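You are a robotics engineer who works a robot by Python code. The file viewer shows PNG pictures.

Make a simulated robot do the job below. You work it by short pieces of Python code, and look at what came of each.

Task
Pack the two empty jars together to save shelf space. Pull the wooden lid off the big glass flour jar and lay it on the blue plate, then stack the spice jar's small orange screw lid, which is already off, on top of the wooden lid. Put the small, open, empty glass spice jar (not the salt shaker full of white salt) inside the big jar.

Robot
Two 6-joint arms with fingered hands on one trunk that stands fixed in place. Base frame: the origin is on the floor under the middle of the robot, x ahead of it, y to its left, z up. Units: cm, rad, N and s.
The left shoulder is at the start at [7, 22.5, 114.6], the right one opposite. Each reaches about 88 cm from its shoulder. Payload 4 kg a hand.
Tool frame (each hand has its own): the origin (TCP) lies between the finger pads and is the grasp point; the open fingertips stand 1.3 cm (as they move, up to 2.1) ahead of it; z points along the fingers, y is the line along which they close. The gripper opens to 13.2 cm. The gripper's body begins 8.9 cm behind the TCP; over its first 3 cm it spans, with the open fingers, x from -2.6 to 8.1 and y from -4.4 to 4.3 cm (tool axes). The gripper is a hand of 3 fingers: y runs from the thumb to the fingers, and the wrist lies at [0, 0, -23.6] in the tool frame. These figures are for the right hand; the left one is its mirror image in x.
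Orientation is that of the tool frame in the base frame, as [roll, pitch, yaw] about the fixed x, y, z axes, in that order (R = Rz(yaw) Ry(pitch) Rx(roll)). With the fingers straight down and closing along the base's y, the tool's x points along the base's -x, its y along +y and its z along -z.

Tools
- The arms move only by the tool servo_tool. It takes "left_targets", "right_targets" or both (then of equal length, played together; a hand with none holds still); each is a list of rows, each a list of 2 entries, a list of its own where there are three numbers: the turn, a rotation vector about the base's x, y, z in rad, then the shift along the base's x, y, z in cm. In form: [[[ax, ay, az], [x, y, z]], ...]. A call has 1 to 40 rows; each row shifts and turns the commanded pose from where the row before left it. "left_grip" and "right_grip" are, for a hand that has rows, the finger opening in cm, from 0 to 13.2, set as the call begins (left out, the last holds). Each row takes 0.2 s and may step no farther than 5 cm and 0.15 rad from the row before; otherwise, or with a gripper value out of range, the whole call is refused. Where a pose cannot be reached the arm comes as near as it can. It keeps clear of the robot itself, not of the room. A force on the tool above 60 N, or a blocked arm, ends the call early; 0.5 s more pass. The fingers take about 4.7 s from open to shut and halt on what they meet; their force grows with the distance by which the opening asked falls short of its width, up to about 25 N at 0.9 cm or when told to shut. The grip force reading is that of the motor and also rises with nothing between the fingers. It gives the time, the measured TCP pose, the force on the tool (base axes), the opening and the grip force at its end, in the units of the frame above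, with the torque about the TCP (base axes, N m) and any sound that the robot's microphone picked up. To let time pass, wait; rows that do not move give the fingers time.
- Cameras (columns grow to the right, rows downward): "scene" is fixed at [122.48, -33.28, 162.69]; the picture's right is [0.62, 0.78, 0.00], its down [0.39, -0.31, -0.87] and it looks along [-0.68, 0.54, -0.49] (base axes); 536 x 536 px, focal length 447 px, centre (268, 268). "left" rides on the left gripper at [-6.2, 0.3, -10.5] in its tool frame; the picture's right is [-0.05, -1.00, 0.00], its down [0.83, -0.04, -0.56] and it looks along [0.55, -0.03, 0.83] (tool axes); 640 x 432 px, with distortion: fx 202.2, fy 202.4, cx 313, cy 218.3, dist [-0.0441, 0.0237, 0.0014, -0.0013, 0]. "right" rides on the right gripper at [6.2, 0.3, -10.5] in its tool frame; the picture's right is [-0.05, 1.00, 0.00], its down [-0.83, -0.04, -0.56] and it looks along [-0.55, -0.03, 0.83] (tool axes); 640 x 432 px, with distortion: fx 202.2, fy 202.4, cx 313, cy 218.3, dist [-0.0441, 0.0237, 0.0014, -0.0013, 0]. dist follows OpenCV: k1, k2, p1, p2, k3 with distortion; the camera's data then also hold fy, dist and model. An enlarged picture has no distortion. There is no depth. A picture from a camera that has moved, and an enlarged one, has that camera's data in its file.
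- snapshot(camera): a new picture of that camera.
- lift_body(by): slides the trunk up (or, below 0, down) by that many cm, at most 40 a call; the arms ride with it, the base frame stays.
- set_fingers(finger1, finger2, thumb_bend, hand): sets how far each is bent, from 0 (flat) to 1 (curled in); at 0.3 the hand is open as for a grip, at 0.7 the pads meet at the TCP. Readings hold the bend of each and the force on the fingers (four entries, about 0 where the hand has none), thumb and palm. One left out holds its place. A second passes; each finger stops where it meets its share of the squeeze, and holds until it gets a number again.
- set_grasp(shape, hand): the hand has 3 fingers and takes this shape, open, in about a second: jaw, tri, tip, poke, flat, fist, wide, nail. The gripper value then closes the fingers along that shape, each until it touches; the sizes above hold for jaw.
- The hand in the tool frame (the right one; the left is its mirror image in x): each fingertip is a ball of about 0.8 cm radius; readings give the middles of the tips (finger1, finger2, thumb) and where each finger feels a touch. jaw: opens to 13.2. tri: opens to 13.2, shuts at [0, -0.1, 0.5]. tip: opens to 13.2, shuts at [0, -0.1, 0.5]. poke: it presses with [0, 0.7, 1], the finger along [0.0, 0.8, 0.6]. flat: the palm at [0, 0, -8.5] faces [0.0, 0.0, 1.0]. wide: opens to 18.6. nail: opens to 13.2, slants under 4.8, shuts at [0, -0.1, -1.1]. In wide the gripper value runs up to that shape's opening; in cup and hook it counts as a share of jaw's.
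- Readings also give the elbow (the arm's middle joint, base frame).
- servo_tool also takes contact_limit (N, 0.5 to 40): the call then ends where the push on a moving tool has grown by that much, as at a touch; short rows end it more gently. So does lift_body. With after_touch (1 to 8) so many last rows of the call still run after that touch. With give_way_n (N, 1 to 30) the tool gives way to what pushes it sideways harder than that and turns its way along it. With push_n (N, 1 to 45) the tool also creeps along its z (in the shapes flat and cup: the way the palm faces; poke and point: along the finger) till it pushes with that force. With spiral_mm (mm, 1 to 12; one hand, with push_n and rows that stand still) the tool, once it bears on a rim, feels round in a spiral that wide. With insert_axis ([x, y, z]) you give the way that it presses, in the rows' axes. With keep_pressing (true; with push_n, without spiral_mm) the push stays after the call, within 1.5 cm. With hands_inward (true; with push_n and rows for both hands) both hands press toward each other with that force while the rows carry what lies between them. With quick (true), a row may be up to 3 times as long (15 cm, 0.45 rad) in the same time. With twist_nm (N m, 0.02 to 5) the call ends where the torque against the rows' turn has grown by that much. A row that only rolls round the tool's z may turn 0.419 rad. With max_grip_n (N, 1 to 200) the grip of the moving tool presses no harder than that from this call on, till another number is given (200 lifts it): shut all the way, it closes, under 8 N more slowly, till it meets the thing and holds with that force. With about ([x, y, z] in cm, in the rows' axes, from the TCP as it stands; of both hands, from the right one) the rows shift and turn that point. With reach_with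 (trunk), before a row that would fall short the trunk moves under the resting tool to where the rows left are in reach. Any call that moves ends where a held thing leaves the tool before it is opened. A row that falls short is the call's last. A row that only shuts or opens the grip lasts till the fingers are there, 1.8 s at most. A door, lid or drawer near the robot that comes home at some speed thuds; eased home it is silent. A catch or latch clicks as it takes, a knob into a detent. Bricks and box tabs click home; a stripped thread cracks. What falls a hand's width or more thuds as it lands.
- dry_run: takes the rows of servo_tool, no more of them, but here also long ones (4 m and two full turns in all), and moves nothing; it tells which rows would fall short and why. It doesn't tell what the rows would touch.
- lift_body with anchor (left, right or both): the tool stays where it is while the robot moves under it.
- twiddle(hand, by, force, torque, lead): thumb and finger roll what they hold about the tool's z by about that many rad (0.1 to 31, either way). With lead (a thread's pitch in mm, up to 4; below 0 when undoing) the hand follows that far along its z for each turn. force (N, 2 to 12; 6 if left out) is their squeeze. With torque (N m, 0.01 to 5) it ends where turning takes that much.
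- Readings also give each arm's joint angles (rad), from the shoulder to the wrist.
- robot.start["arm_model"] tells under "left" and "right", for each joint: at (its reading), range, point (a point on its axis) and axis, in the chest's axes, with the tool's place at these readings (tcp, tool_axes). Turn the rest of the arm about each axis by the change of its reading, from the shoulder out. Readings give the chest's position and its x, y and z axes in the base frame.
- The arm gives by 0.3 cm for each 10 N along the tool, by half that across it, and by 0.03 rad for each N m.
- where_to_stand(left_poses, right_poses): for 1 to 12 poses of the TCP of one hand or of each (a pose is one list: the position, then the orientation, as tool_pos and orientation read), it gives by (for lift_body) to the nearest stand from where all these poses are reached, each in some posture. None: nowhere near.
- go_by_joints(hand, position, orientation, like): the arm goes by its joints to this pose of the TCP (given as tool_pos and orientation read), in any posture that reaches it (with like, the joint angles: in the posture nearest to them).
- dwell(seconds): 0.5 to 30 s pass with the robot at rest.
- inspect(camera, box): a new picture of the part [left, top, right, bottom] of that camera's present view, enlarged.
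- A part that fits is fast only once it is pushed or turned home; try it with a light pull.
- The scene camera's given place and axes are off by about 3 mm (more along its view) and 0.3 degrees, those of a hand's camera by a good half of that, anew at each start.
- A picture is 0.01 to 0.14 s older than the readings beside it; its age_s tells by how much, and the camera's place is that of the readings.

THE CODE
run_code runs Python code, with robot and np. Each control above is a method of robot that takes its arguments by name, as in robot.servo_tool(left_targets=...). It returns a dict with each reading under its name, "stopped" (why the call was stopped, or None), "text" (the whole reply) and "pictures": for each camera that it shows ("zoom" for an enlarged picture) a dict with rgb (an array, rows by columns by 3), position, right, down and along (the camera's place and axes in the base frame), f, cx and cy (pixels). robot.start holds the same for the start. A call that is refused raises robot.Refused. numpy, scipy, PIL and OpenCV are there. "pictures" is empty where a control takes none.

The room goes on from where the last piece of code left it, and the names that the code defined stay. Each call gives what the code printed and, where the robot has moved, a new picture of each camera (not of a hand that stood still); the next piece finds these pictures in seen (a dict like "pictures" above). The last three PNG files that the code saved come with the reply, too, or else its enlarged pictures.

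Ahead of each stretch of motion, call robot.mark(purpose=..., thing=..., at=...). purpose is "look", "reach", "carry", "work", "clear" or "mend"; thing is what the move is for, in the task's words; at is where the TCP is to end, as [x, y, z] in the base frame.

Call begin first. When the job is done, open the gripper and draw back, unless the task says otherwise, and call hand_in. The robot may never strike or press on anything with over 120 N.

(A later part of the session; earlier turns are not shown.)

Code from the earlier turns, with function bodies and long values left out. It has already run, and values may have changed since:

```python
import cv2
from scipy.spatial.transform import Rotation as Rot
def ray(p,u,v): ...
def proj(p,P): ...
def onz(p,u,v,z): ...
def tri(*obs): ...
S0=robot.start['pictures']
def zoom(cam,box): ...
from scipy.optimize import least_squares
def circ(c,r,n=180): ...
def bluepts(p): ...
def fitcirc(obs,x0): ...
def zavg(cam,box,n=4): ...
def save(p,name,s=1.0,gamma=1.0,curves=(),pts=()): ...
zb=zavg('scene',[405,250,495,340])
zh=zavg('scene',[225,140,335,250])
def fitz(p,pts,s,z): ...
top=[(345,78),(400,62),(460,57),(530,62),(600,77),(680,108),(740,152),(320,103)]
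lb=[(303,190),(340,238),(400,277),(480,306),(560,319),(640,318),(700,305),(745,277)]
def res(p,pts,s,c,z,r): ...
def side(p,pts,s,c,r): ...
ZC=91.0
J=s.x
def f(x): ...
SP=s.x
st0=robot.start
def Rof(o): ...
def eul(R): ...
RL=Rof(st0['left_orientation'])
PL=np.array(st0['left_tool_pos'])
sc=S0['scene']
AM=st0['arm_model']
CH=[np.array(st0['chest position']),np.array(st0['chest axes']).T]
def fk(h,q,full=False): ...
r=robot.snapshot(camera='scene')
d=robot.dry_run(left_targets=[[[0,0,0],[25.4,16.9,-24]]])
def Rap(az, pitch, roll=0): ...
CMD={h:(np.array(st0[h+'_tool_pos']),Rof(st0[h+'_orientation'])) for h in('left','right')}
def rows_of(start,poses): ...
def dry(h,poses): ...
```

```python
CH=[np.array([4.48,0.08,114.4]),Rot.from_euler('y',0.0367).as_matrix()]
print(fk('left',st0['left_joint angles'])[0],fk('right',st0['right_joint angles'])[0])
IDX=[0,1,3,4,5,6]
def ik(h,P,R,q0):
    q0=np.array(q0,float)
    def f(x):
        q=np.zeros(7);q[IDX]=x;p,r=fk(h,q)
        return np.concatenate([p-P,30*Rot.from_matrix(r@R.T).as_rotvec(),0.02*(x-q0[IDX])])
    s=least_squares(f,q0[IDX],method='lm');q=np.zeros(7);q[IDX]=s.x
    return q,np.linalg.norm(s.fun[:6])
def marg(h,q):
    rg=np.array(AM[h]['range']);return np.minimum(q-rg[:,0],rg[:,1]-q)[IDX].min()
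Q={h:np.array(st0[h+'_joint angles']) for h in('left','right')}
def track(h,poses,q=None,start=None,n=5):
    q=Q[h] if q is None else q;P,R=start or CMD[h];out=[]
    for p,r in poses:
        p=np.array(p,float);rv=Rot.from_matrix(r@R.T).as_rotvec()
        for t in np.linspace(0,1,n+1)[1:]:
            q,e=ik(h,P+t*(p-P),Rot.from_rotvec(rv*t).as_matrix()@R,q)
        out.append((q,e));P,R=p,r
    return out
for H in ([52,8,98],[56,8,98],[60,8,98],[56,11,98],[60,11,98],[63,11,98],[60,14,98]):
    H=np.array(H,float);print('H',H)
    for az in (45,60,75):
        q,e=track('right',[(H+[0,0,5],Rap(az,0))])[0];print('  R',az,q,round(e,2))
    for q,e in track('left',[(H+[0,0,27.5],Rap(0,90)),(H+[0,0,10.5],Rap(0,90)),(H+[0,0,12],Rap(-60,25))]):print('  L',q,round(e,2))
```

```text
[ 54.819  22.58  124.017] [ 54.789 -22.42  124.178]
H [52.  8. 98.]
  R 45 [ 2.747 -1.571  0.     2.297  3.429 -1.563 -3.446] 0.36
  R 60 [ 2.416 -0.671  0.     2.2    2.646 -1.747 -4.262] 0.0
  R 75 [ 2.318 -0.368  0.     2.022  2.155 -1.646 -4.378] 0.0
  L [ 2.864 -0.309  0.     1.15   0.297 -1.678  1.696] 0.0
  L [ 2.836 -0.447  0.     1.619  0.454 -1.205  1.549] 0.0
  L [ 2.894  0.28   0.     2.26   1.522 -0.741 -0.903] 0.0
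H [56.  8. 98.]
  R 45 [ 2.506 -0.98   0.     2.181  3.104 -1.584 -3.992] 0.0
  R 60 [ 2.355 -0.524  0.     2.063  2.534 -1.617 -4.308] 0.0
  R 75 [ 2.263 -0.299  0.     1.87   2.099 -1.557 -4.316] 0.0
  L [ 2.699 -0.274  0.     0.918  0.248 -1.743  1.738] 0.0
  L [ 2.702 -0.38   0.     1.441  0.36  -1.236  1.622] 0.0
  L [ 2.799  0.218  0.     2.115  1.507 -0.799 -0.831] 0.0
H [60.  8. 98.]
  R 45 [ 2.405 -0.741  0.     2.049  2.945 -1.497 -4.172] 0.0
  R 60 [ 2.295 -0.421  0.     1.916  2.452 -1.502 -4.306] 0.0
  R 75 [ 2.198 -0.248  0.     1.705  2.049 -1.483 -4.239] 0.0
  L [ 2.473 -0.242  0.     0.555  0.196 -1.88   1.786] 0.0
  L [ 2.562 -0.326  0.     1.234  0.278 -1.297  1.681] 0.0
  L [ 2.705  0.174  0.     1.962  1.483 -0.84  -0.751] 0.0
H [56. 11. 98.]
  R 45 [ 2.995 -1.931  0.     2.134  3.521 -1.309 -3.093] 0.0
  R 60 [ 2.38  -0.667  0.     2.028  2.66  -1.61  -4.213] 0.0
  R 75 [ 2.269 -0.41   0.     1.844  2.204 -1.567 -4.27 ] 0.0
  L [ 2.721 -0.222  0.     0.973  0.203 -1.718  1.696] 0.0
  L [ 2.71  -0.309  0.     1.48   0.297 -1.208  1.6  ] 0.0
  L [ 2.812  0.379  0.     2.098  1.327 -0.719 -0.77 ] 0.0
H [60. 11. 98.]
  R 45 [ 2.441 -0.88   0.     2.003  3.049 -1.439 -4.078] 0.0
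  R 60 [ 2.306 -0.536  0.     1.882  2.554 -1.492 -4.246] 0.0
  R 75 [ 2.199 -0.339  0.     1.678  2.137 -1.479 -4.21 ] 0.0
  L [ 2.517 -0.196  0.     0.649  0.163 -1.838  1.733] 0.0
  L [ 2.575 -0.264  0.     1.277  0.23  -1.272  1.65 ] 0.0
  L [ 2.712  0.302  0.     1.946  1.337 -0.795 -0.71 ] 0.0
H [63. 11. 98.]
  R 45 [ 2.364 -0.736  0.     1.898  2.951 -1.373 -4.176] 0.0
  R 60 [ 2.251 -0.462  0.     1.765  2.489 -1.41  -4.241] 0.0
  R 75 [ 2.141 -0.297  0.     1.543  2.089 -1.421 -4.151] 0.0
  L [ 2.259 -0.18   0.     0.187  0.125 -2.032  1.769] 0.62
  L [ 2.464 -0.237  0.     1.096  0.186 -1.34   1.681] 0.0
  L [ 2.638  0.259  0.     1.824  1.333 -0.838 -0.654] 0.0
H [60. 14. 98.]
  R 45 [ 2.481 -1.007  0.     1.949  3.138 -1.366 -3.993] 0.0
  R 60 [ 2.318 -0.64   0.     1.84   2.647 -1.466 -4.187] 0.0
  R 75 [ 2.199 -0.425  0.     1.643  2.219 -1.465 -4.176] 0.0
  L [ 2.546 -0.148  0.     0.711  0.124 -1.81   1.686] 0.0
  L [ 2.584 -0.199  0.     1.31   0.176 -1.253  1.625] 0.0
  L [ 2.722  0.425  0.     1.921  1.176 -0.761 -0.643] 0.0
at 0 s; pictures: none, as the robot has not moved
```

```python
from scipy.spatial.transform import Slerp
from scipy.ndimage import gaussian_filter1d
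LAST=dict(st0)
def upd(r,show=('left','right')):
    for k,v in r.items():
        if k!='pictures':LAST[k]=v
    for h in('left','right'):
        CMD[h]=(np.array(LAST[h+'_tool_pos']),Rof(LAST[h+'_orientation']));Q[h]=np.array(LAST[h+'_joint angles'])
    print('t',r.get('time'),'stopped',r.get('stopped'))
    for l in r['text'].split('\n'):
        if l.startswith(('left_','right_')):
            if l.split('_')[0] in show and not any(s in l for s in('shape','elbow')):print(' ',l)
        elif not l.startswith(('time','trunk','chest axes')):print(' ',l)
    return r
def path(start,wps,v=4.0,w=0.12,blend=2.0,ramp=3,n=None):
    Ps=[np.array(start[0],float)]+[np.array(p,float) for p,_ in wps];Rs=[start[1]]+[r for _,r in wps]
    T=[0]
    for i in range(1,len(Ps)):
        T.append(T[-1]+max(np.linalg.norm(Ps[i]-Ps[i-1])/v,Rot.from_matrix(Rs[i]@Rs[i-1].T).magnitude()/w,1e-3))
    T=np.array(T);N=400;t=np.linspace(0,T[-1],N)
    P=np.stack([np.interp(t,T,np.array(Ps)[:,k]) for k in range(3)],1)
    q=Slerp(T,Rot.from_matrix(np.array(Rs)))(t).as_quat()
    for i in range(1,N):
        if q[i]@q[i-1]<0:q[i]*=-1
    X=np.hstack([P,q])
    if len(wps)>1 and blend>0:
        Xp=np.vstack([2*X[0]-X[:0:-1],X,2*X[-1]-X[-2::-1]])
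        X=gaussian_filter1d(Xp,min(blend/v/T[-1]*N,N/5),axis=0)[N-1:2*N-1]
    if n is None:n=int(np.ceil(T[-1]+ramp))
    sp=np.minimum(1,np.minimum(np.arange(n)+.5,n-np.arange(n)-.5)/max(ramp,.5));s=np.cumsum(sp)/sp.sum()
    Y=np.stack([np.interp(s,np.linspace(0,1,N),X[:,k]) for k in range(7)],1)
    return [(y[:3],Rot.from_quat(y[3:]).as_matrix()) for y in Y]
def go(h,wps,grip=None,v=4.0,w=0.12,blend=2.0,ramp=3,n=None,hold=0,show=None,**kw):
    ps=path(CMD[h],wps,v,w,blend,ramp,n);rows=rows_of(CMD[h],ps)+[[[0,0,0],[0,0,0]]]*hold
    d=robot.dry_run(**{h+'_targets':rows})['text'].split('\n')[0]
    if 'every row' not in d: raise Exception(d)
    a={h+'_targets':rows}
    if grip is not None:a[h+'_grip']=grip
    return upd(robot.servo_tool(**a,**kw),show or (h,))
def grip(h,g,n=1,show=None,**kw):
    return upd(robot.servo_tool(**{h+'_targets':[[[0,0,0],[0,0,0]]]*n,h+'_grip':g},**kw),show or (h,))
def handpts(h,P,R,gap=13.2):
    k=(13.2-gap)/2;S=[]
    def seg(a,b,r):
        for t in np.linspace(0,1,5):S.append(np.r_[np.array(a)*(1-t)+np.array(b)*t,r])
    for x in(-1.2,1.2):
        c=[(x,3.2,-9),(x,6.2-.45*k,-4.2),(x,7.2-.8*k,-1),(x,7.4-k,1.0)]
        for i in range(3):seg(c[i],c[i+1],1-.08*i)
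    c=[(0,-3.2,-9),(0,-5.6+.45*k,-4.4),(0,-6.9+.8*k,-1.1),(0,-7.5+k,1.0)]
    for i in range(3):seg(c[i],c[i+1],1.1-.1*i)
    seg((0,-1.8,-11.3),(0,1.8,-11.3),2.8);seg((0,0,-15),(0,0,-19),3.8);S.append([0,0,-23.6,6.5])
    S.append([-6.5 if h=='left' else 6.5,0,-11,2.1])
    S=np.array(S);return P+S[:,:3]@R.T,S[:,3]
def clr(h,P,R,cyl,gap=13.2):
    X,r=handpts(h,P,R,gap);cx,cy,z0,z1,rr=cyl
    a=np.hypot(X[:,0]-cx,X[:,1]-cy)-rr;b=np.maximum(z0-X[:,2],X[:,2]-z1)
    return (np.hypot(np.maximum(a,0),np.maximum(b,0))+np.minimum(np.maximum(a,b),0)-r).min()
JAR=(75.2,63.4,91,108.7,5);TIMER=(83.2,51.1,91,97.5,3.5);SPICE=(80.2,39.5,91,101,2.2)
RG=Rap(15,25);G=np.array([75.2,63.4,103.0])
pre=G-11*RG[:,2]
ps=path(CMD['left'],[(pre,RG)]);ps+=path((pre,RG),[(G,RG)])
for (p,r),(q,e) in zip(ps,track('left',ps,n=1)):
    print(p,q[IDX],'clr %.1f %.1f %.1f'%tuple(clr('left',p,r,c) for c in(JAR,TIMER,SPICE)),p-23.6*r[:,2])
print(dry('left',ps))
```

```text
[ 54.983  23.218 123.762] [ 2.816  0.012  1.207 -0.014 -1.577  1.569] clr 35.0 38.7 31.1 [ 54.626  23.155 147.359]
[ 55.472  24.954 123.018] [ 2.844  0.048  1.27  -0.055 -1.49   1.571] clr 33.1 37.2 30.0 [ 53.906  24.722 146.565]
[ 56.286  27.846 121.779] [ 2.885  0.114  1.366 -0.13  -1.348  1.582] clr 30.0 34.9 28.2 [ 52.72   27.306 145.102]
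[ 57.263  31.317 120.292] [ 2.926  0.204  1.468 -0.238 -1.185  1.612] clr 26.4 32.2 26.4 [ 51.341  30.365 143.117]
[ 58.241  34.788 118.804] [ 2.961  0.307  1.555 -0.374 -1.032  1.665] clr 22.8 29.7 25.1 [ 50.035  33.384 140.887]
[ 59.218  38.259 117.317] [ 2.989  0.425  1.629 -0.547 -0.896  1.744] clr 19.4 27.5 23.7 [ 48.827  36.367 138.422]
[ 60.195  41.73  115.829] [ 3.012  0.558  1.686 -0.763 -0.783  1.852] clr 16.0 25.6 20.9 [ 47.742  39.319 135.731]
[ 61.172  45.201 114.342] [ 3.031  0.705  1.725 -1.018 -0.7    1.981] clr 12.8 24.1 18.6 [ 46.803  42.247 132.829]
[ 62.15   48.672 112.855] [ 3.048  0.862  1.744 -1.293 -0.646  2.111] clr 9.9 22.0 16.8 [ 46.032  45.156 129.731]
[ 63.127  52.143 111.367] [ 3.063  1.023  1.741 -1.559 -0.609  2.217] clr 7.4 19.2 15.7 [ 45.447  48.053 126.455]
[ 64.104  55.613 109.88 ] [ 3.071  1.177  1.714 -1.794 -0.566  2.289] clr 5.7 16.8 15.4 [ 45.066  50.944 123.021]
[ 64.919  58.506 108.64 ] [ 3.063  1.284  1.67  -1.963 -0.503  2.34 ] clr 5.2 15.2 15.8 [ 44.916  53.353 120.055]
[ 65.407  60.241 107.897] [ 3.04   1.325  1.635 -2.06  -0.443  2.39 ] clr 5.3 14.4 16.4 [ 44.902  54.801 118.235]
[ 65.57   60.82  107.649] [ 3.028  1.334  1.622 -2.096 -0.418  2.417] clr 5.5 14.2 16.6 [ 44.91   55.284 117.623]
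[ 66.105  60.963 107.391] [ 2.96   1.273  1.599 -2.112 -0.357  2.497] clr 5.1 13.7 16.3 [ 45.445  55.427 117.364]
[ 67.71   61.393 106.616] [ 2.803  1.141  1.529 -2.21  -0.227  2.737] clr 3.9 12.0 15.5 [ 47.05   55.857 116.59 ]
[ 70.385  62.11  105.324] [ 2.601  0.992  1.401 -2.704 -0.096  3.405] clr 2.4 9.5 14.5 [ 49.725  56.574 115.298]
[ 73.06   62.827 104.033] [ 2.426  0.882  1.256 -4.052 -0.077  4.897] clr 1.6 7.1 14.0 [ 52.4    57.291 114.007]
[ 74.665  63.257 103.258] [ 2.326  0.827  1.158 -4.512 -0.112  5.438] clr 1.0 5.9 14.0 [ 54.005  57.721 113.232]
[ 75.2  63.4 103. ] [ 2.292  0.81   1.123 -4.607 -0.125  5.559] clr 0.7 5.5 14.0 [ 54.54   57.864 112.974]
left hand would fall short: row 17, 18, 20 (row 17: joint 6 at its end (1 is at the shoulder); short by 3.1 cm and 0.0 rad; another posture of the arm reaches the last pose; with reach_with the robot looks for a place from which the rows are in reach)
at 0 s; pictures: scene
```

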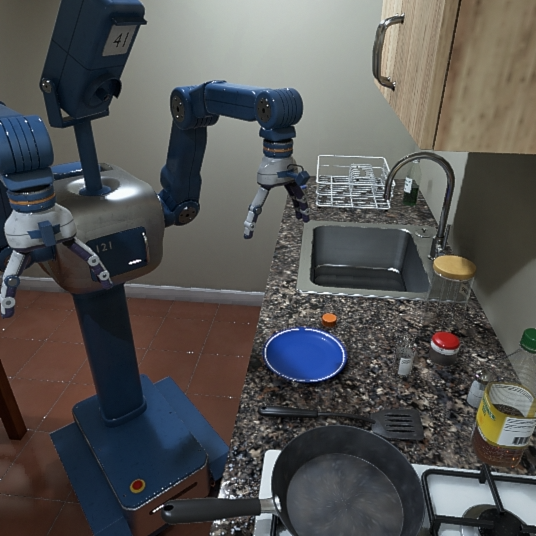

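```python
def rod(a,t):
    K=np.array([[0,-a[2],a[1]],[a[2],0,-a[0]],[-a[1],a[0],0]]);return np.eye(3)+np.sin(t)*K+(1-np.cos(t))*K@K
MM={h:([np.array(AM[h]['axis'][i])/np.linalg.norm(AM[h]['axis'][i]) for i in IDX],[np.array(AM[h]['point'][i]) for i in IDX],np.array(AM[h]['at'])[IDX],np.array(AM[h]['tcp']),np.array(AM[h]['tool_axes']).T) for h in AM}
def fkj(h,x):
    A,Pp,at,tcp,ta=MM[h];R=CH[1].copy();t=CH[0].copy();ax=[];pt=[]
    for i in range(6):
        ax.append(R@A[i]);pt.append(R@Pp[i]+t);Ri=rod(A[i],x[i]-at[i]);t=R@(Pp[i]-Ri@Pp[i])+t;R=R@Ri
    P=R@tcp+t;ax=np.array(ax)
    return P,R@ta,np.vstack([np.cross(ax,P-np.array(pt)).T,30*ax.T])
def ik(h,P,R,q0):
    x=np.array(q0,float)[IDX]
    for it in range(25):
        p,r,Jm=fkj(h,x);E=R@r.T;e=np.r_[P-p,15*np.array([E[2,1]-E[1,2],E[0,2]-E[2,0],E[1,0]-E[0,1]])]
        if np.linalg.norm(e)<.01:break
        dx=np.linalg.solve(Jm.T@Jm+.5*np.eye(6),Jm.T@e);x+=dx/max(1,np.abs(dx).max()/.3)
    q=np.zeros(7);q[IDX]=x;return q,np.linalg.norm(e)
def summ(h,ps,q=None,start=None):
    o=track(h,ps,q=q,start=start,n=1);qs=np.array([a for a,_ in o]);rg=np.array(AM[h]['range'])
    m=np.minimum(qs-rg[:,0],rg[:,1]-qs)[:,IDX].min(0)
    return 'err %.2f min|q5| %.2f maxstep %.2f marg %s'%(max(e for _,e in o),np.abs(qs[:,5]).min(),np.abs(np.diff(qs,axis=0)).max(),m.round(2))
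H=np.array([59,11,97.])
for dz in (0,-8):
  CH[0][2]=114.4+dz
  for pit in (25,35):
    for az in (-5,0,5,30,45):
        RG=Rap(az,pit);pre=G-9*RG[:,2]
        ps=path(CMD['left'],[(pre,RG)])+path((pre,RG),[(G,RG)])+path((G,RG),[(G+[-1,-1,6],RG),(np.array([66,42,112]),Rap((az-75)/2,pit)),(H+[0,0,12],Rap(-75,pit))])
        print(dz,pit,az,summ('left',ps))
CH[0][2]=114.4
```

```text
0 25 -5 err 0.01 min|q5| 0.43 maxstep 0.40 marg [-0.04  0.42  0.72  1.78  0.43  1.44]
0 25 0 err 0.01 min|q5| 0.30 maxstep 0.36 marg [-0.05  0.41  0.75  1.78  0.43  1.38]
0 25 5 err 0.01 min|q5| 0.16 maxstep 0.64 marg [-0.05  0.41  0.75  1.58  0.43  1.22]
0 25 30 err 0.01 min|q5| 0.10 maxstep 0.81 marg [-0.    0.41  0.7   0.28  0.43 -0.75]
0 25 45 err 0.01 min|q5| 0.17 maxstep 0.64 marg [-0.05  0.41  0.65  0.41  0.43 -0.64]
0 35 -5 err 0.01 min|q5| 0.61 maxstep 0.23 marg [0.06 0.42 0.53 1.92 0.42 1.44]
0 35 0 err 0.01 min|q5| 0.49 maxstep 0.22 marg [0.05 0.41 0.69 1.92 0.42 1.44]
0 35 5 err 0.01 min|q5| 0.37 maxstep 0.29 marg [0.05 0.41 0.78 1.92 0.42 1.41]
0 35 30 err 0.01 min|q5| 0.22 maxstep 0.26 marg [0.06 0.41 0.75 1.08 0.43 0.19]
0 35 45 err 0.01 min|q5| 0.27 maxstep 0.33 marg [ 0.02  0.41  0.71  1.13  0.42 -0.14]
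-8 25 -5 err 0.01 min|q5| 0.56 maxstep 0.25 marg [-0.05  0.41  0.68  1.85  0.12  1.44]
-8 25 0 err 0.01 min|q5| 0.41 maxstep 0.30 marg [-0.07  0.41  0.78  1.85  0.12  1.44]
-8 25 5 err 0.01 min|q5| 0.29 maxstep 0.44 marg [-0.07  0.41  0.78  1.85  0.12  1.42]
-8 25 30 err 0.01 min|q5| 0.21 maxstep 0.38 marg [-0.07  0.41  0.78  0.73  0.12 -0.11]
-8 25 45 err 0.01 min|q5| 0.24 maxstep 0.43 marg [-0.12  0.41  0.73  0.86  0.12 -0.35]
-8 35 -5 err 0.01 min|q5| 0.78 maxstep 0.18 marg [0.06 0.41 0.37 2.   0.12 1.44]
-8 35 0 err 0.01 min|q5| 0.64 maxstep 0.16 marg [0.05 0.41 0.59 2.   0.12 1.44]
-8 35 5 err 0.01 min|q5| 0.54 maxstep 0.19 marg [0.04 0.41 0.72 2.   0.12 1.44]
-8 35 30 err 0.01 min|q5| 0.37 maxstep 0.18 marg [-0.    0.41  0.77  1.46  0.12  0.55]
-8 35 45 err 0.01 min|q5| 0.40 maxstep 0.24 marg [-0.05  0.41  0.77  1.41  0.12  0.17]
at 0 s; pictures: none, as the robot has not moved
```

```python
RG=Rap(-2,31);G=np.array([75.2,63.4,103.5])
pre=G-8.5*RG[:,2]+[0,-1.0,0]
ps1=path(CMD['left'],[(pre,RG)]);ps=ps1+path((pre,RG),[(G,RG)])
for (p,r),(q,e) in zip(ps,track('left',ps,n=1)):
    print(p,q[IDX],'clr %.1f %.1f %.1f'%tuple(clr('left',p,r,c) for c in(JAR,TIMER,SPICE)),p-23.6*r[:,2])
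print(dry('left',ps))
RH=Rap(-65,31)
ps2=path((G,RG),[(G+[-2,-1.5,5],RG),(np.array([66,42,112]),Rap(-30,31)),(H+[0,0,12.5],RH)])
ps3=path(ps2[-1],[(H+[0,0,17.5],Rap(-45,90))])
for (p,r),(q,e) in list(zip(ps+ps2+ps3,track('left',ps+ps2+ps3,n=1)))[len(ps):]:print(p,q[IDX])
for az in (75,85,95):
    RR=Rap(az,0,180);g=H+[0,0,5.5];pr=g-10*RR[:,2]
    pp=path(CMD['right'],[(pr,RR)],w=.14)+path((pr,RR),[(g,RR)])
    o=track('right',pp,n=1);print(az,len(pp),summ('right',pp),o[-1][0],dry('right',pp))
```

```text
[ 55.002  23.196 123.786] [ 2.813  0.013  1.202 -0.012 -1.582  1.565] clr 35.0 38.7 31.1 [ 54.711  23.192 147.384]
[ 55.548  24.863 123.114] [ 2.832  0.051  1.249 -0.047 -1.51   1.552] clr 33.1 37.2 29.9 [ 54.243  24.879 146.678]
[ 56.457  27.642 121.993] [ 2.859  0.119  1.319 -0.108 -1.393  1.536] clr 30.0 34.7 28.0 [ 53.469  27.693 145.404]
[ 57.549  30.976 120.649] [ 2.885  0.209  1.391 -0.19  -1.261  1.524] clr 26.4 31.9 26.0 [ 52.562  31.074 143.716]
[ 58.64   34.311 119.305] [ 2.906  0.309  1.448 -0.282 -1.136  1.518] clr 22.8 29.3 24.4 [ 51.692  34.46  141.858]
[ 59.732  37.645 117.96 ] [ 2.922  0.416  1.491 -0.385 -1.023  1.517] clr 19.2 26.9 23.2 [ 50.873  37.85  139.834]
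[ 60.823  40.98  116.616] [ 2.933  0.53   1.518 -0.495 -0.92   1.516] clr 15.7 24.7 22.2 [ 50.12   41.243 137.648]
[ 61.915  44.314 115.272] [ 2.939  0.647  1.528 -0.604 -0.829  1.509] clr 12.3 23.0 19.9 [ 49.446  44.64  135.306]
[ 63.007  47.649 113.927] [ 2.938  0.762  1.519 -0.698 -0.747  1.485] clr 9.0 21.6 18.1 [ 48.864  48.04  132.817]
[ 64.098  50.983 112.583] [ 2.928  0.87   1.491 -0.759 -0.667  1.431] clr 6.0 20.7 16.8 [ 48.387  51.442 130.187]
[ 65.19   54.318 111.239] [ 2.901  0.961  1.44  -0.753 -0.587  1.325] clr 3.5 18.6 16.1 [ 48.027  54.846 127.428]
[ 66.281  57.652 109.894] [ 2.846  1.027  1.365 -0.633 -0.505  1.133] clr 1.9 16.6 16.1 [ 47.793  58.251 124.55 ]
[ 67.191  60.431 108.774] [ 2.768  1.057  1.28  -0.392 -0.449  0.867] clr 1.8 15.2 16.7 [ 47.702  61.089 122.068]
[ 67.737  62.099 108.102] [ 2.704  1.062  1.218 -0.175 -0.434  0.654] clr 2.5 14.6 17.3 [ 47.696  62.793 120.545]
[ 67.919  62.654 107.878] [ 2.679  1.062  1.195 -0.093 -0.434  0.578] clr 2.8 14.4 17.5 [ 47.702  63.36  120.033]
[ 68.323  62.696 107.635] [ 2.647  1.044  1.176 -0.025 -0.435  0.532] clr 2.6 14.0 17.3 [ 48.106  63.402 119.79 ]
[ 69.537  62.82  106.905] [ 2.555  0.995  1.118  0.16  -0.448  0.413] clr 2.0 12.6 16.5 [ 49.32   63.526 119.06 ]
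[ 71.559  63.027 105.689] [ 2.406  0.921  1.009  0.404 -0.491  0.278] clr 1.4 10.5 15.4 [ 51.342  63.733 117.844]
[ 73.582  63.234 104.473] [ 2.258  0.855  0.879  0.58  -0.548  0.214] clr 1.3 8.4 14.5 [ 53.365  63.94  116.628]
[ 74.795  63.359 103.743] [ 2.164  0.819  0.786  0.66  -0.589  0.207] clr 0.9 7.1 14.1 [ 54.579  64.065 115.898]
[ 75.2  63.4 103.5] [ 2.131  0.807  0.751  0.684 -0.603  0.209] clr 0.7 6.7 14.0 [ 54.983  64.106 115.655]
every row is in reach
[ 74.966  63.222 104.083] [ 2.166  0.814  0.781  0.652 -0.591  0.22 ]
[ 74.264  62.657 105.797] [ 2.263  0.832  0.861  0.552 -0.558  0.264]
[ 73.113  61.186 108.068] [ 2.403  0.861  0.98   0.397 -0.521  0.337]
[ 71.781  57.968 109.181] [ 2.534  0.895  1.121  0.279 -0.504  0.355]
[ 70.462  54.332 109.831] [ 2.638  0.925  1.243  0.185 -0.504  0.363]
[ 69.143  50.688 110.472] [ 2.724  0.949  1.348  0.107 -0.514  0.375]
[ 67.825  47.044 111.112] [ 2.794  0.962  1.438  0.054 -0.532  0.38 ]
[ 66.537  43.388 111.691] [ 2.847  0.962  1.517  0.035 -0.551  0.367]
[ 65.482  39.642 111.783] [ 2.871  0.943  1.592  0.071 -0.555  0.32 ]
[ 64.606  35.828 111.502] [ 2.872  0.904  1.662  0.16  -0.549  0.233]
[ 63.744  32.008 111.194] [ 2.86   0.847  1.722  0.288 -0.55   0.117]
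[ 62.881  28.188 110.886] [ 2.84   0.772  1.774  0.443 -0.563 -0.02 ]
[ 62.019  24.369 110.578] [ 2.815  0.682  1.817  0.613 -0.592 -0.164]
[ 61.156  20.549 110.27 ] [ 2.787  0.578  1.851  0.781 -0.639 -0.302]
[ 60.294  16.729 109.962] [ 2.758  0.463  1.875  0.936 -0.703 -0.42 ]
[ 59.575  13.546 109.705] [ 2.735  0.359  1.886  1.05  -0.767 -0.5  ]
[ 59.144  11.637 109.551] [ 2.722  0.295  1.89   1.113 -0.809 -0.539]
[ 59.   11.  109.5] [ 2.717  0.274  1.891  1.133 -0.823 -0.551]
[ 59.     11.    109.583] [ 2.725  0.264  1.888  1.117 -0.817 -0.522]
[ 59.     11.    109.833] [ 2.745  0.232  1.878  1.069 -0.804 -0.434]
[ 59.    11.   110.25] [ 2.772  0.178  1.854  0.982 -0.795 -0.282]
[ 59.    11.   110.75] [ 2.796  0.111  1.814  0.873 -0.807 -0.099]
[ 59.    11.   111.25] [ 2.808  0.045  1.763  0.764 -0.842  0.078]
[ 59.    11.   111.75] [ 2.811 -0.017  1.702  0.661 -0.895  0.242]
[ 59.    11.   112.25] [ 2.803 -0.074  1.631  0.565 -0.965  0.391]
[ 59.    11.   112.75] [ 2.785 -0.125  1.55   0.478 -1.048  0.524]
[ 59.    11.   113.25] [ 2.757 -0.168  1.46   0.398 -1.142  0.641]
[ 59.    11.   113.75] [ 2.718 -0.206  1.361  0.323 -1.246  0.745]
[ 59.     11.    114.167] [ 2.678 -0.232  1.271  0.265 -1.34   0.822]
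[ 59.     11.    114.417] [ 2.651 -0.246  1.214  0.231 -1.399  0.864]
[ 59.   11.  114.5] [ 2.641 -0.25   1.194  0.219 -1.419  0.878]
75 26 err 0.01 min|q5| 1.36 maxstep 0.16 marg [0.17 0.05 0.64 0.71 0.33 1.44] [ 2.203 -0.353  0.     1.716  2.153 -1.5   -1.094] right hand would fall short: row 26 (row 26: the arm would meet the robot's body; short by 0.3 cm and 0.0 rad; the last pose is in reach with the trunk moved by 5.0 cm; with reach_with the robot looks for a place from which the rows are in reach)
85 25 err 0.01 min|q5| 1.49 maxstep 0.14 marg [0.17 0.12 0.88 0.94 0.28 1.44] [ 2.127 -0.277  0.     1.542  1.921 -1.516 -1.006] every row is in reach
95 24 err 0.01 min|q5| 1.57 maxstep 0.12 marg [0.17 0.17 0.95 1.13 0.2  1.44] [ 2.037 -0.234  0.     1.332  1.73  -1.571 -0.888] every row is in reach
at 0 s; pictures: scene
```

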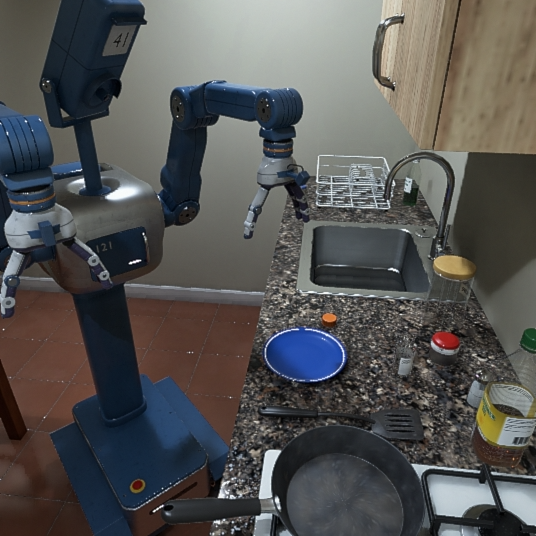

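```python
pre=G-9.5*RG[:,2]+[0,-1.0,0]
robot.mark(purpose='reach',thing='big glass flour jar',at=G.tolist())
r=go('left',[(pre,RG)])
print(pre,eul(RG))
```

```text
t 4.2 stopped None
  left_tool_pos: [66.91, 62.58, 108.57]
  left_orientation: [-3.131, 1.036, 3.104]
  left_contact_force: [-0.2, -0.9, 0.3]
  left_torque: [0.03, 0.0, 0.01]
  left_finger_gap: 13.18
  left_grasp_force: 0.0
  left_bend: [0.3, 0.3, 0.3]
  left_finger forces: [0.0, 0.1, 0.0, 0.0, 0.1, 0.1]
  left_fingertips: [[-1.21, 7.42, 0.51], [1.18, 7.4, 0.54], [-0.07, -7.48, 0.45]]
  left_joint angles: [2.759, 1.114, 0.0, 1.232, -0.236, -0.45, 0.66]
  left joints allow a turn about the tool's z of: [3.491, -2.443]
  chest position: [2.2, -0.15, 114.56]
[ 67.062  62.684 108.393] [3.142 1.03  3.107]
at 4 s; pictures: scene, left
```

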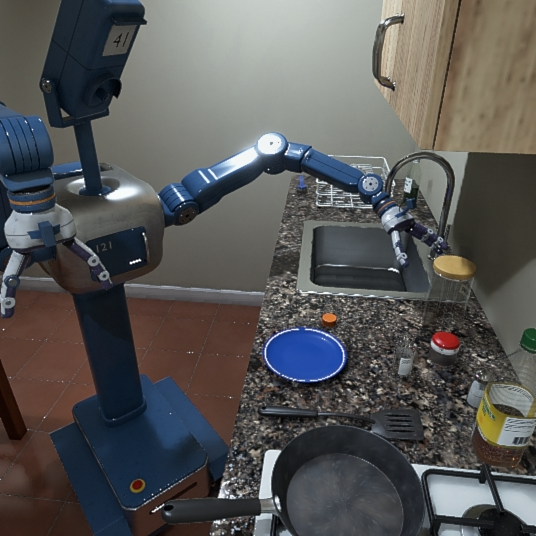

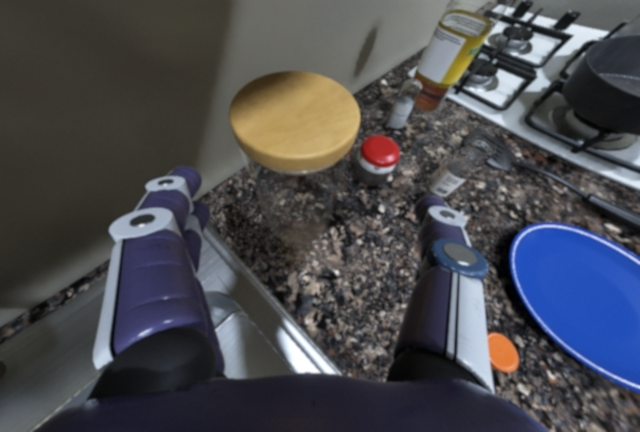

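```python
za=zavg('left',[190,55,400,265],2)
save(za,'a.png',1.8,0.8,[circ([J[0],J[1],J[2]],J[4]),circ([J[0],J[1],J[3]],J[4]),circ([J[0],J[1],ZC],J[5],50)])
zsp=zavg('left',[410,115,520,210],2)
save(zsp,'b.png',1.5,0.7,[circ([SP[0],SP[1],SP[2]],SP[3],40),circ([SP[0],SP[1],ZC],SP[4],40)])
zpl=zavg('left',[470,210,640,400],2)
save(zpl,'c.png',1.5,0.8,[circ([63.15,24.87,93.02],9.975),circ([56.68,39.71,92.77],1.95,30)])
```

```text
at 4 s; pictures: a.png, b.png, c.png
```

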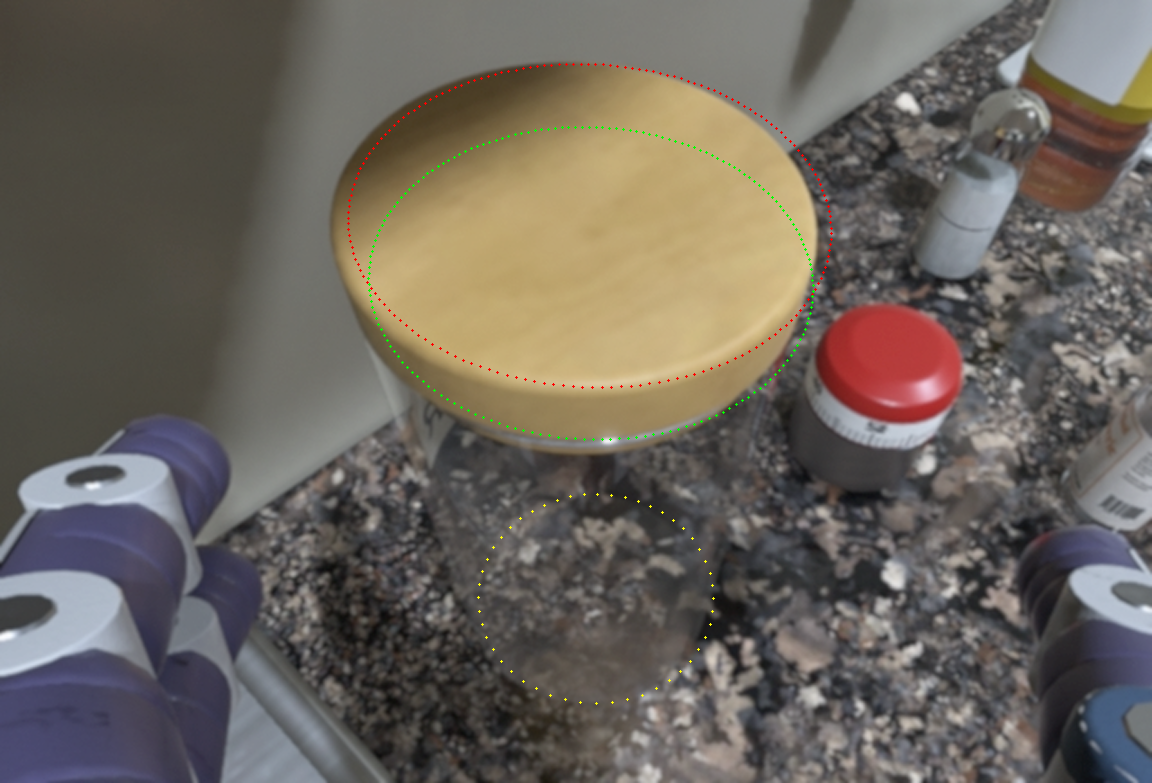

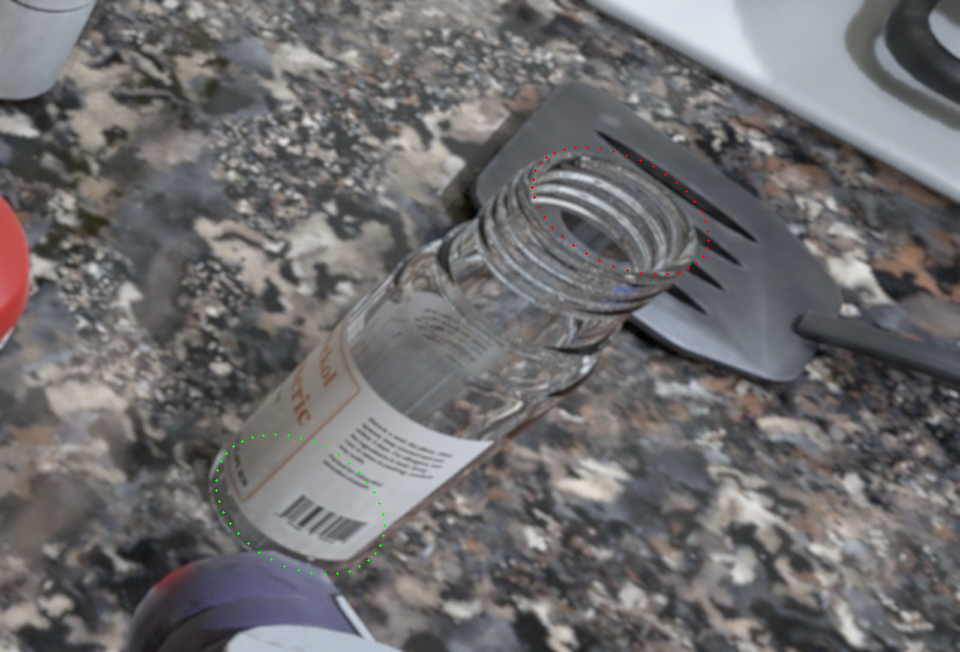

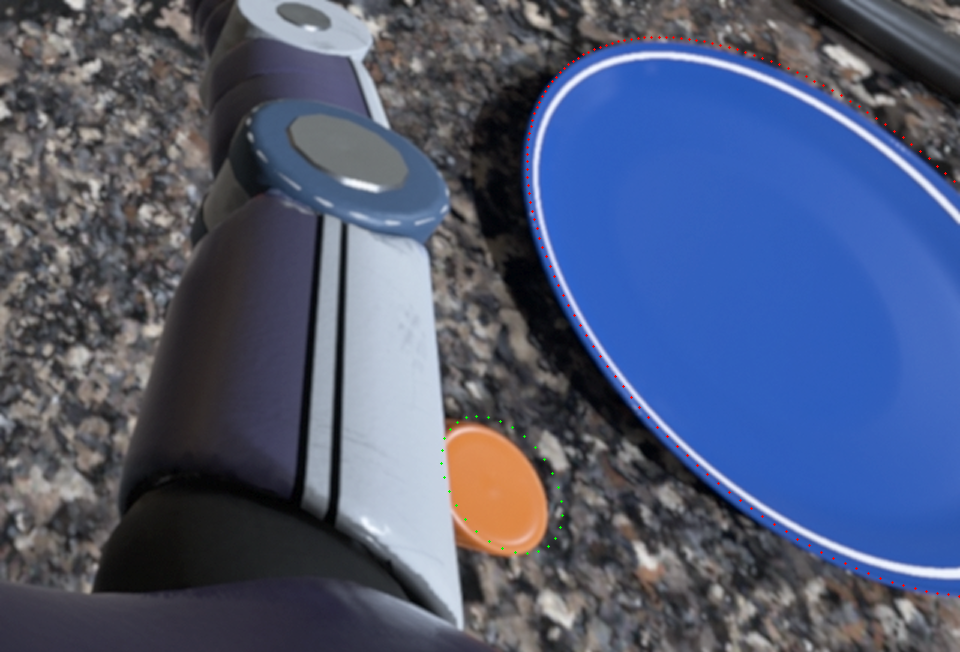

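```python
top2=[(331,225),(350,160),(400,110),(480,73),(570,61),(660,73),(740,108),(800,170),(818,235)]
lb2=[(390,370),(440,410),(510,432),(600,437),(690,420),(760,380)]
def f(x):
    c=x[:2];c2=c+x[5:7]
    return np.concatenate([res(zb,top,1.8,c2,x[2],x[4]-0.1),res(zb,lb,1.8,c2,x[3],x[4]),res(za,top2,1.8,c,x[2],x[4]-0.1),res(za,lb2,1.8,c,x[3],x[4]),0.3*x[5:7]])
s=least_squares(f,[75,64,108,106.5,5,0,0]);print(s.x,np.std(s.fun))
J0=s.x[:2].copy()
assert np.linalg.norm(J0-[75.2,63.7])<0.5
G=np.array([J0[0]+0.15,J0[1],103.3])
r=go('left',[(G,RG)],v=2.5,ramp=2)
r=grip('left',8.0,max_grip_n=25)
```

```text
[ 75.123  63.679 108.85  107.447   5.005   0.21   -0.563] 0.057209650266771606
t 6.6 stopped None
  left_tool_pos: [75.04, 63.68, 102.99]
  left_orientation: [-3.136, 1.026, 3.114]
  left_contact_force: [-0.2, 0.3, -0.7]
  left_torque: [0.01, 0.0, -0.01]
  left_finger_gap: 13.18
  left_grasp_force: 0.0
  left_bend: [0.3, 0.3, 0.3]
  left_finger forces: [0.1, 0.0, 0.0, 0.0, 0.0, 0.1]
  left_fingertips: [[-1.21, 7.42, 0.51], [1.18, 7.4, 0.54], [-0.07, -7.48, 0.45]]
  left_joint angles: [2.108, 0.806, 0.0, 0.726, 0.695, -0.616, 0.213]
  left joints allow a turn about the tool's z of: [3.316, -2.618]
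  chest position: [2.21, -0.16, 114.56]
t 8.1 stopped None
  left_tool_pos: [75.05, 63.67, 102.99]
  left_orientation: [-3.136, 1.024, 3.114]
  left_contact_force: [-0.2, 0.3, 1.1]
  left_mean force: [-0.1, 0.17, 0.31]
  left_torque: [0.06, 0.0, 0.09]
  left_finger_gap: 9.16
  left_grasp_force: 25.4
  left_bend: [0.44, 0.43, 0.43]
  left_finger forces: [12.7, 13.3, 0.1, 0.0, 25.8, 0.0]
  left_fingertips: [[-1.17, 5.2, 0.6], [1.22, 5.29, 0.46], [0.0, -5.72, 0.55]]
  left_touch: [[-1.1, 4.67, 0.37], [1.1, 4.88, 0.58], [0.02, -5.08, -0.24]]
  left_joint angles: [2.11, 0.806, 0.0, 0.728, 0.693, -0.614, 0.215]
  left joints allow a turn about the tool's z of: [3.316, -2.618]
  chest position: [2.21, -0.17, 114.56]
at 8 s; pictures: scene, left
```

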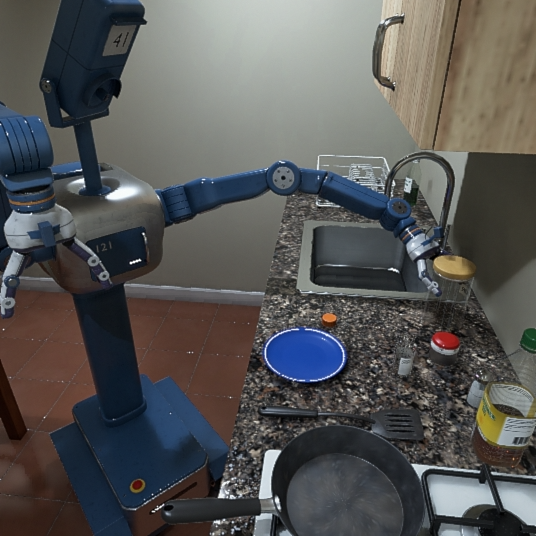

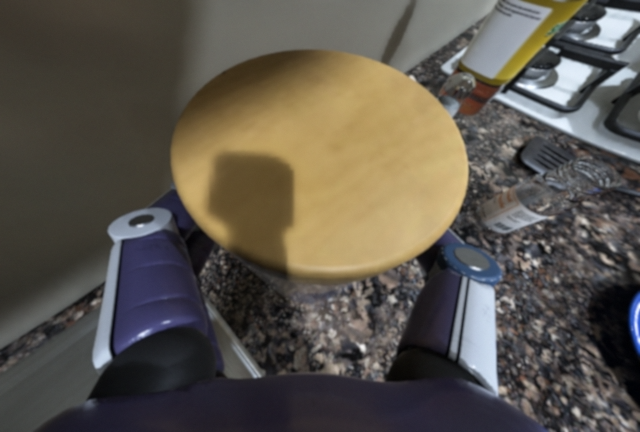

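```python
def woodpts(p,step=6):
    h=cv2.cvtColor(cv2.GaussianBlur(p['rgb'],(3,3),0),cv2.COLOR_RGB2HSV)
    m=((h[...,0]>12)&(h[...,0]<26)&(h[...,1]>95)&(h[...,2]>30)).astype(np.uint8)
    m=cv2.morphologyEx(m,cv2.MORPH_OPEN,cv2.getStructuringElement(cv2.MORPH_ELLIPSE,(21,21)))
    c=max(cv2.findContours(m,cv2.RETR_EXTERNAL,cv2.CHAIN_APPROX_NONE)[0],key=cv2.contourArea)[:,0]
    return c[::step]
G1=(CMD['left'][0].copy(),CMD['left'][1].copy())
e0=cv2.fitEllipse(woodpts(seen['left']));print(e0)
zz=zoom('scene',[405,250,495,340]);save(zz,'a.png',1.5,0.7,[circ([J[0],J[1],J[2]],J[4]),circ([J[0],J[1],J[3]],J[4]),circ([J[0],J[1],ZC],J[5])])
H=np.array([59,11,97.])
robot.mark(purpose='carry',thing='big glass flour jar',at=(H+[0,0,12]).tolist())
r=go('left',[(G1[0]+[-0.7,-0.7,3.5],G1[1])],v=2,ramp=2)
print(cv2.fitEllipse(woodpts(r['pictures']['left'])))
```

```text
Traceback (most recent call last):
  File "code16", line 9, in <module>
    e0=cv2.fitEllipse(woodpts(seen['left']));print(e0)
cv2.error: OpenCV(4.12.0) /io/opencv/modules/imgproc/src/shapedescr.cpp:356: error: (-215:Assertion failed) n >= 0 && (depth == CV_32F || depth == CV_32S) in function 'fitEllipseNoDirect'
at 8 s; pictures: none, as the robot has not moved
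```

```python
ell=lambda p:cv2.fitEllipse(np.ascontiguousarray(woodpts(p)).astype(np.float32))
print(ell(seen['left']))
zz=zoom('scene',[405,250,495,340]);save(zz,'a.png',1.5,0.7,[circ([J[0],J[1],J[2]],J[4]),circ([J[0],J[1],J[3]],J[4]),circ([J[0],J[1],ZC],J[5])])
H=np.array([59,11,97.])
robot.mark(purpose='carry',thing='big glass flour jar',at=(H+[0,0,12]).tolist())
r=go('left',[(G1[0]+[-0.7,-0.7,3.5],G1[1])],v=2,ramp=2)
print(ell(robot.snapshot(camera='left')['pictures']['left']))
```

```text
((311.2685546875, 157.9708251953125), (215.78897094726562, 288.2040710449219), 85.71632385253906)
t 9.9 stopped None
  left_tool_pos: [74.52, 62.87, 106.55]
  left_orientation: [3.139, 1.022, 3.113]
  left_contact_force: [-0.4, 0.6, -4.7]
  left_torque: [-0.04, 0.0, 0.02]
  left_finger_gap: 9.07
  left_grasp_force: 25.5
  left_bend: [0.44, 0.43, 0.43]
  left_finger forces: [13.0, 13.1, 0.0, 0.0, 26.1, 0.0]
  left_fingertips: [[-1.18, 5.14, 0.6], [1.22, 5.29, 0.46], [-0.02, -5.71, 0.37]]
  left_touch: [[-1.08, 4.71, 0.38], [1.11, 4.82, 0.6], [0.0, -5.04, -0.41]]
  left_joint angles: [2.257, 0.819, 0.0, 0.824, 0.511, -0.579, 0.325]
  left joints allow a turn about the tool's z of: [3.316, -2.618]
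  chest position: [2.22, 0.1, 114.52]
((309.3195495605469, 159.26229858398438), (219.14559936523438, 285.5890808105469), 82.90248107910156)
at 10 s; pictures: scene, left, a.png
```

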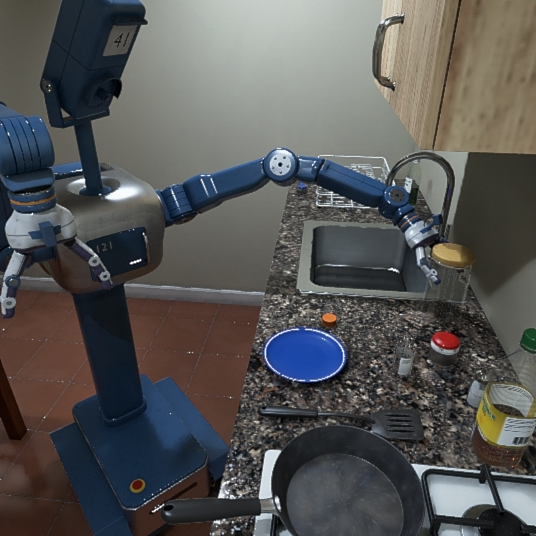

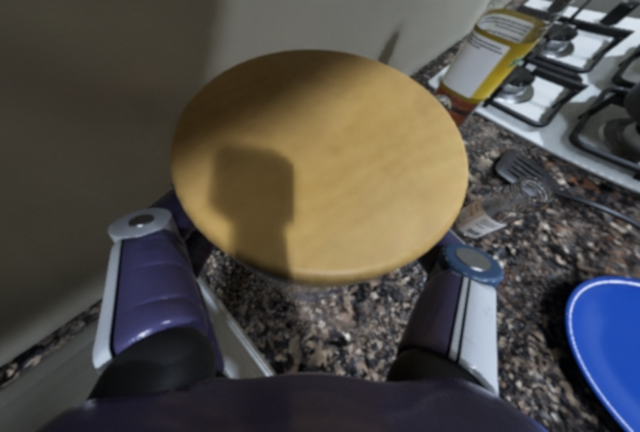

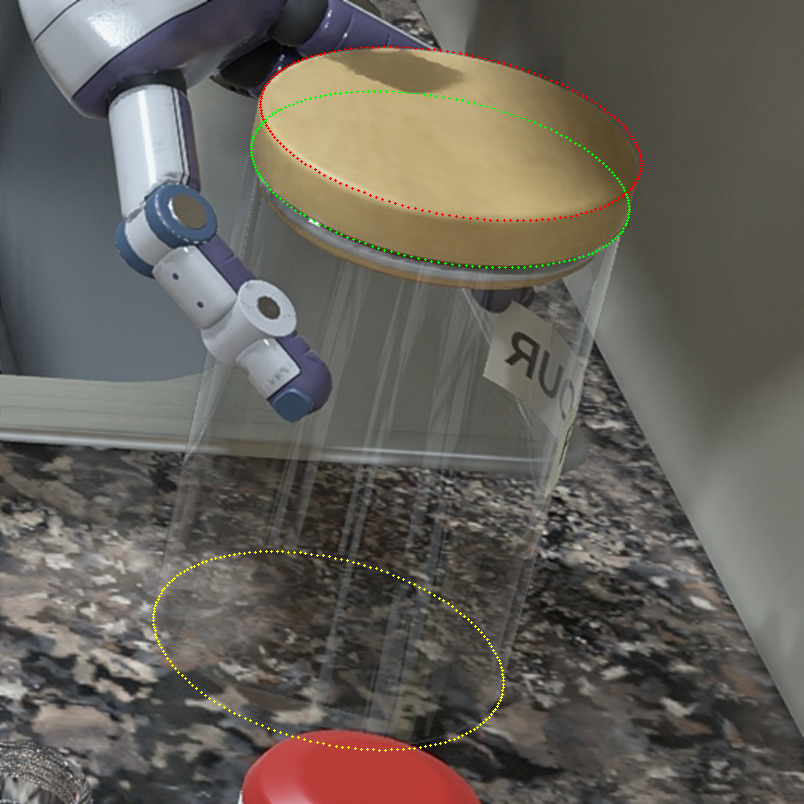

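```python
Rz=lambda a:Rot.from_euler('z',a,degrees=True).as_matrix()
def go2(wl,wr,gl=None,gr=None,vl=4,vr=4,w=.13,blend=2.0,ramp=3,**kw):
    n=max(len(path(CMD['left'],wl,vl,w,blend,ramp)),len(path(CMD['right'],wr,vr,w,blend,ramp)))
    a=dict(left_targets=rows_of(CMD['left'],path(CMD['left'],wl,vl,w,blend,ramp,n)),right_targets=rows_of(CMD['right'],path(CMD['right'],wr,vr,w,blend,ramp,n)))
    d=robot.dry_run(**a)['text']
    if 'every row' not in d: raise Exception(d)
    if gl is not None:a['left_grip']=gl
    if gr is not None:a['right_grip']=gr
    return upd(robot.servo_tool(**a,**kw))
RR=Rap(88,0,180);gR=H+[0,0,5.5];prR=gR-10*RR[:,2]
RH=Rz(-63)@G1[1]
r=go2([(np.array([69,50,110.5]),Rz(-17)@G1[1]),(H+[0,0,12],RH)],[(prR,RR)],blend=4)
```

```text
t 15.1 stopped None
  left_tool_pos: [58.93, 10.97, 109.12]
  left_orientation: [-3.139, 1.029, 2.015]
  left_contact_force: [0.4, 1.3, -4.2]
  left_torque: [0.03, 0.04, 0.01]
  left_finger_gap: 9.07
  left_grasp_force: 25.3
  left_bend: [0.44, 0.43, 0.43]
  left_finger forces: [13.0, 13.1, 0.0, 0.1, 25.9, 0.0]
  left_fingertips: [[-1.18, 5.14, 0.6], [1.22, 5.29, 0.46], [-0.02, -5.71, 0.37]]
  left_touch: [[-1.11, 4.66, 0.39], [1.08, 4.78, 0.57], [0.01, -5.15, -0.39]]
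  left_joint angles: [2.717, 0.276, 0.0, 1.897, 1.138, -0.815, -0.56]
  right_tool_pos: [58.63, 0.99, 102.75]
  right_orientation: [-2.617, -1.568, 1.01]
  right_contact_force: [0.8, 0.2, -0.2]
  right_torque: [-0.03, 0.0, -0.01]
  right_finger_gap: 13.2
  right_grasp_force: 0.1
  right_bend: [0.3, 0.3, 0.3]
  right_finger forces: [0.0, 0.0, 0.0, 0.0, 0.0, 0.1]
  right_fingertips: [[1.15, 7.48, 0.47], [-1.21, 7.37, 0.48], [0.0, -7.46, 0.46]]
  right_joint angles: [2.126, 0.003, 0.0, 1.553, 1.595, -1.548, -1.018]
  left joints allow a turn about the tool's z of: [2.443, -3.491]
  right joints allow a turn about the tool's z of: [3.84, -1.92]
  chest position: [2.18, 0.05, 114.52]
at 15 s; pictures: scene, right, left
```

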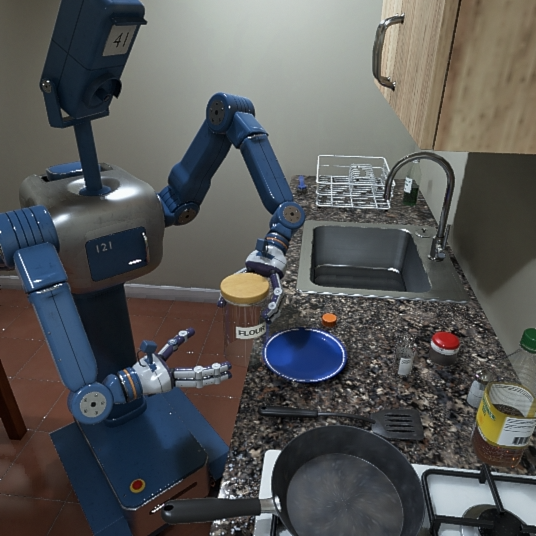

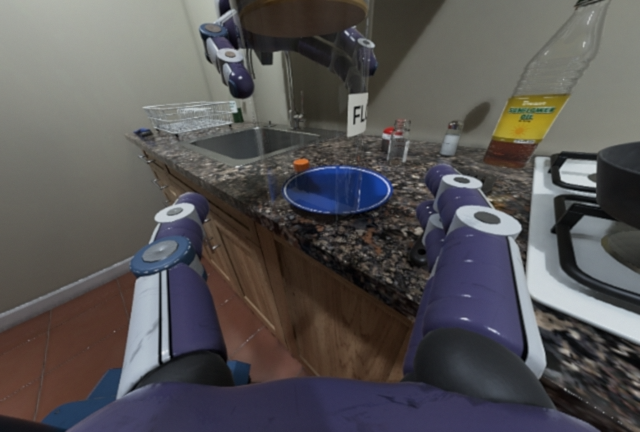

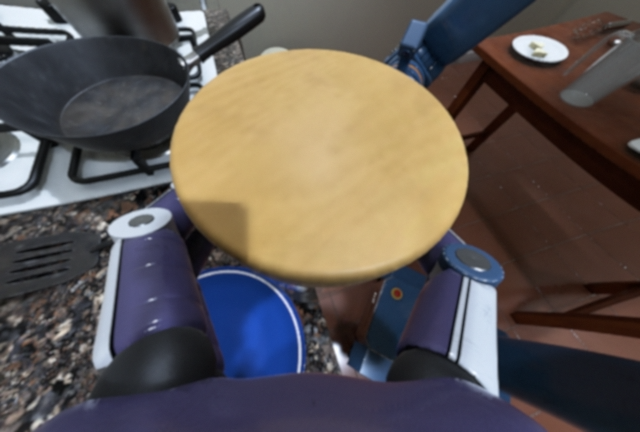

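```python
def rel(pose,P,R=np.eye(3)): return pose[1].T@(np.array(P)-pose[0]),pose[1].T@R
def ab(pose,pr): return pose[0]+pose[1]@pr[0],pose[1]@pr[1]
def ring(pose,z,r,n=90): return pose[0]+circ([0,0,z],r,n)@pose[1].T
JL=rel(G1,[J0[0],J0[1],91.0])
JP=ab(CMD['left'],JL);print(JP)
def showjar(p,name,JP,s=1.5,zs=(0,16.35,17.8)): save(p,name,s,0.7,[ring(JP,z,5) for z in zs])
showjar(zavg('scene',[190,260,310,380],2),'a.png',JP)
showjar(zavg('right',[150,0,480,290],2),'b.png',JP)
showjar(seen['left'],'c.png',JP)
```

```text
(array([59.014, 10.863, 97.131]), array([[ 0.457,  0.89 , -0.004],
       [-0.89 ,  0.457,  0.004],
       [ 0.005,  0.001,  1.   ]]))
at 15 s; pictures: a.png, b.png, c.png
```

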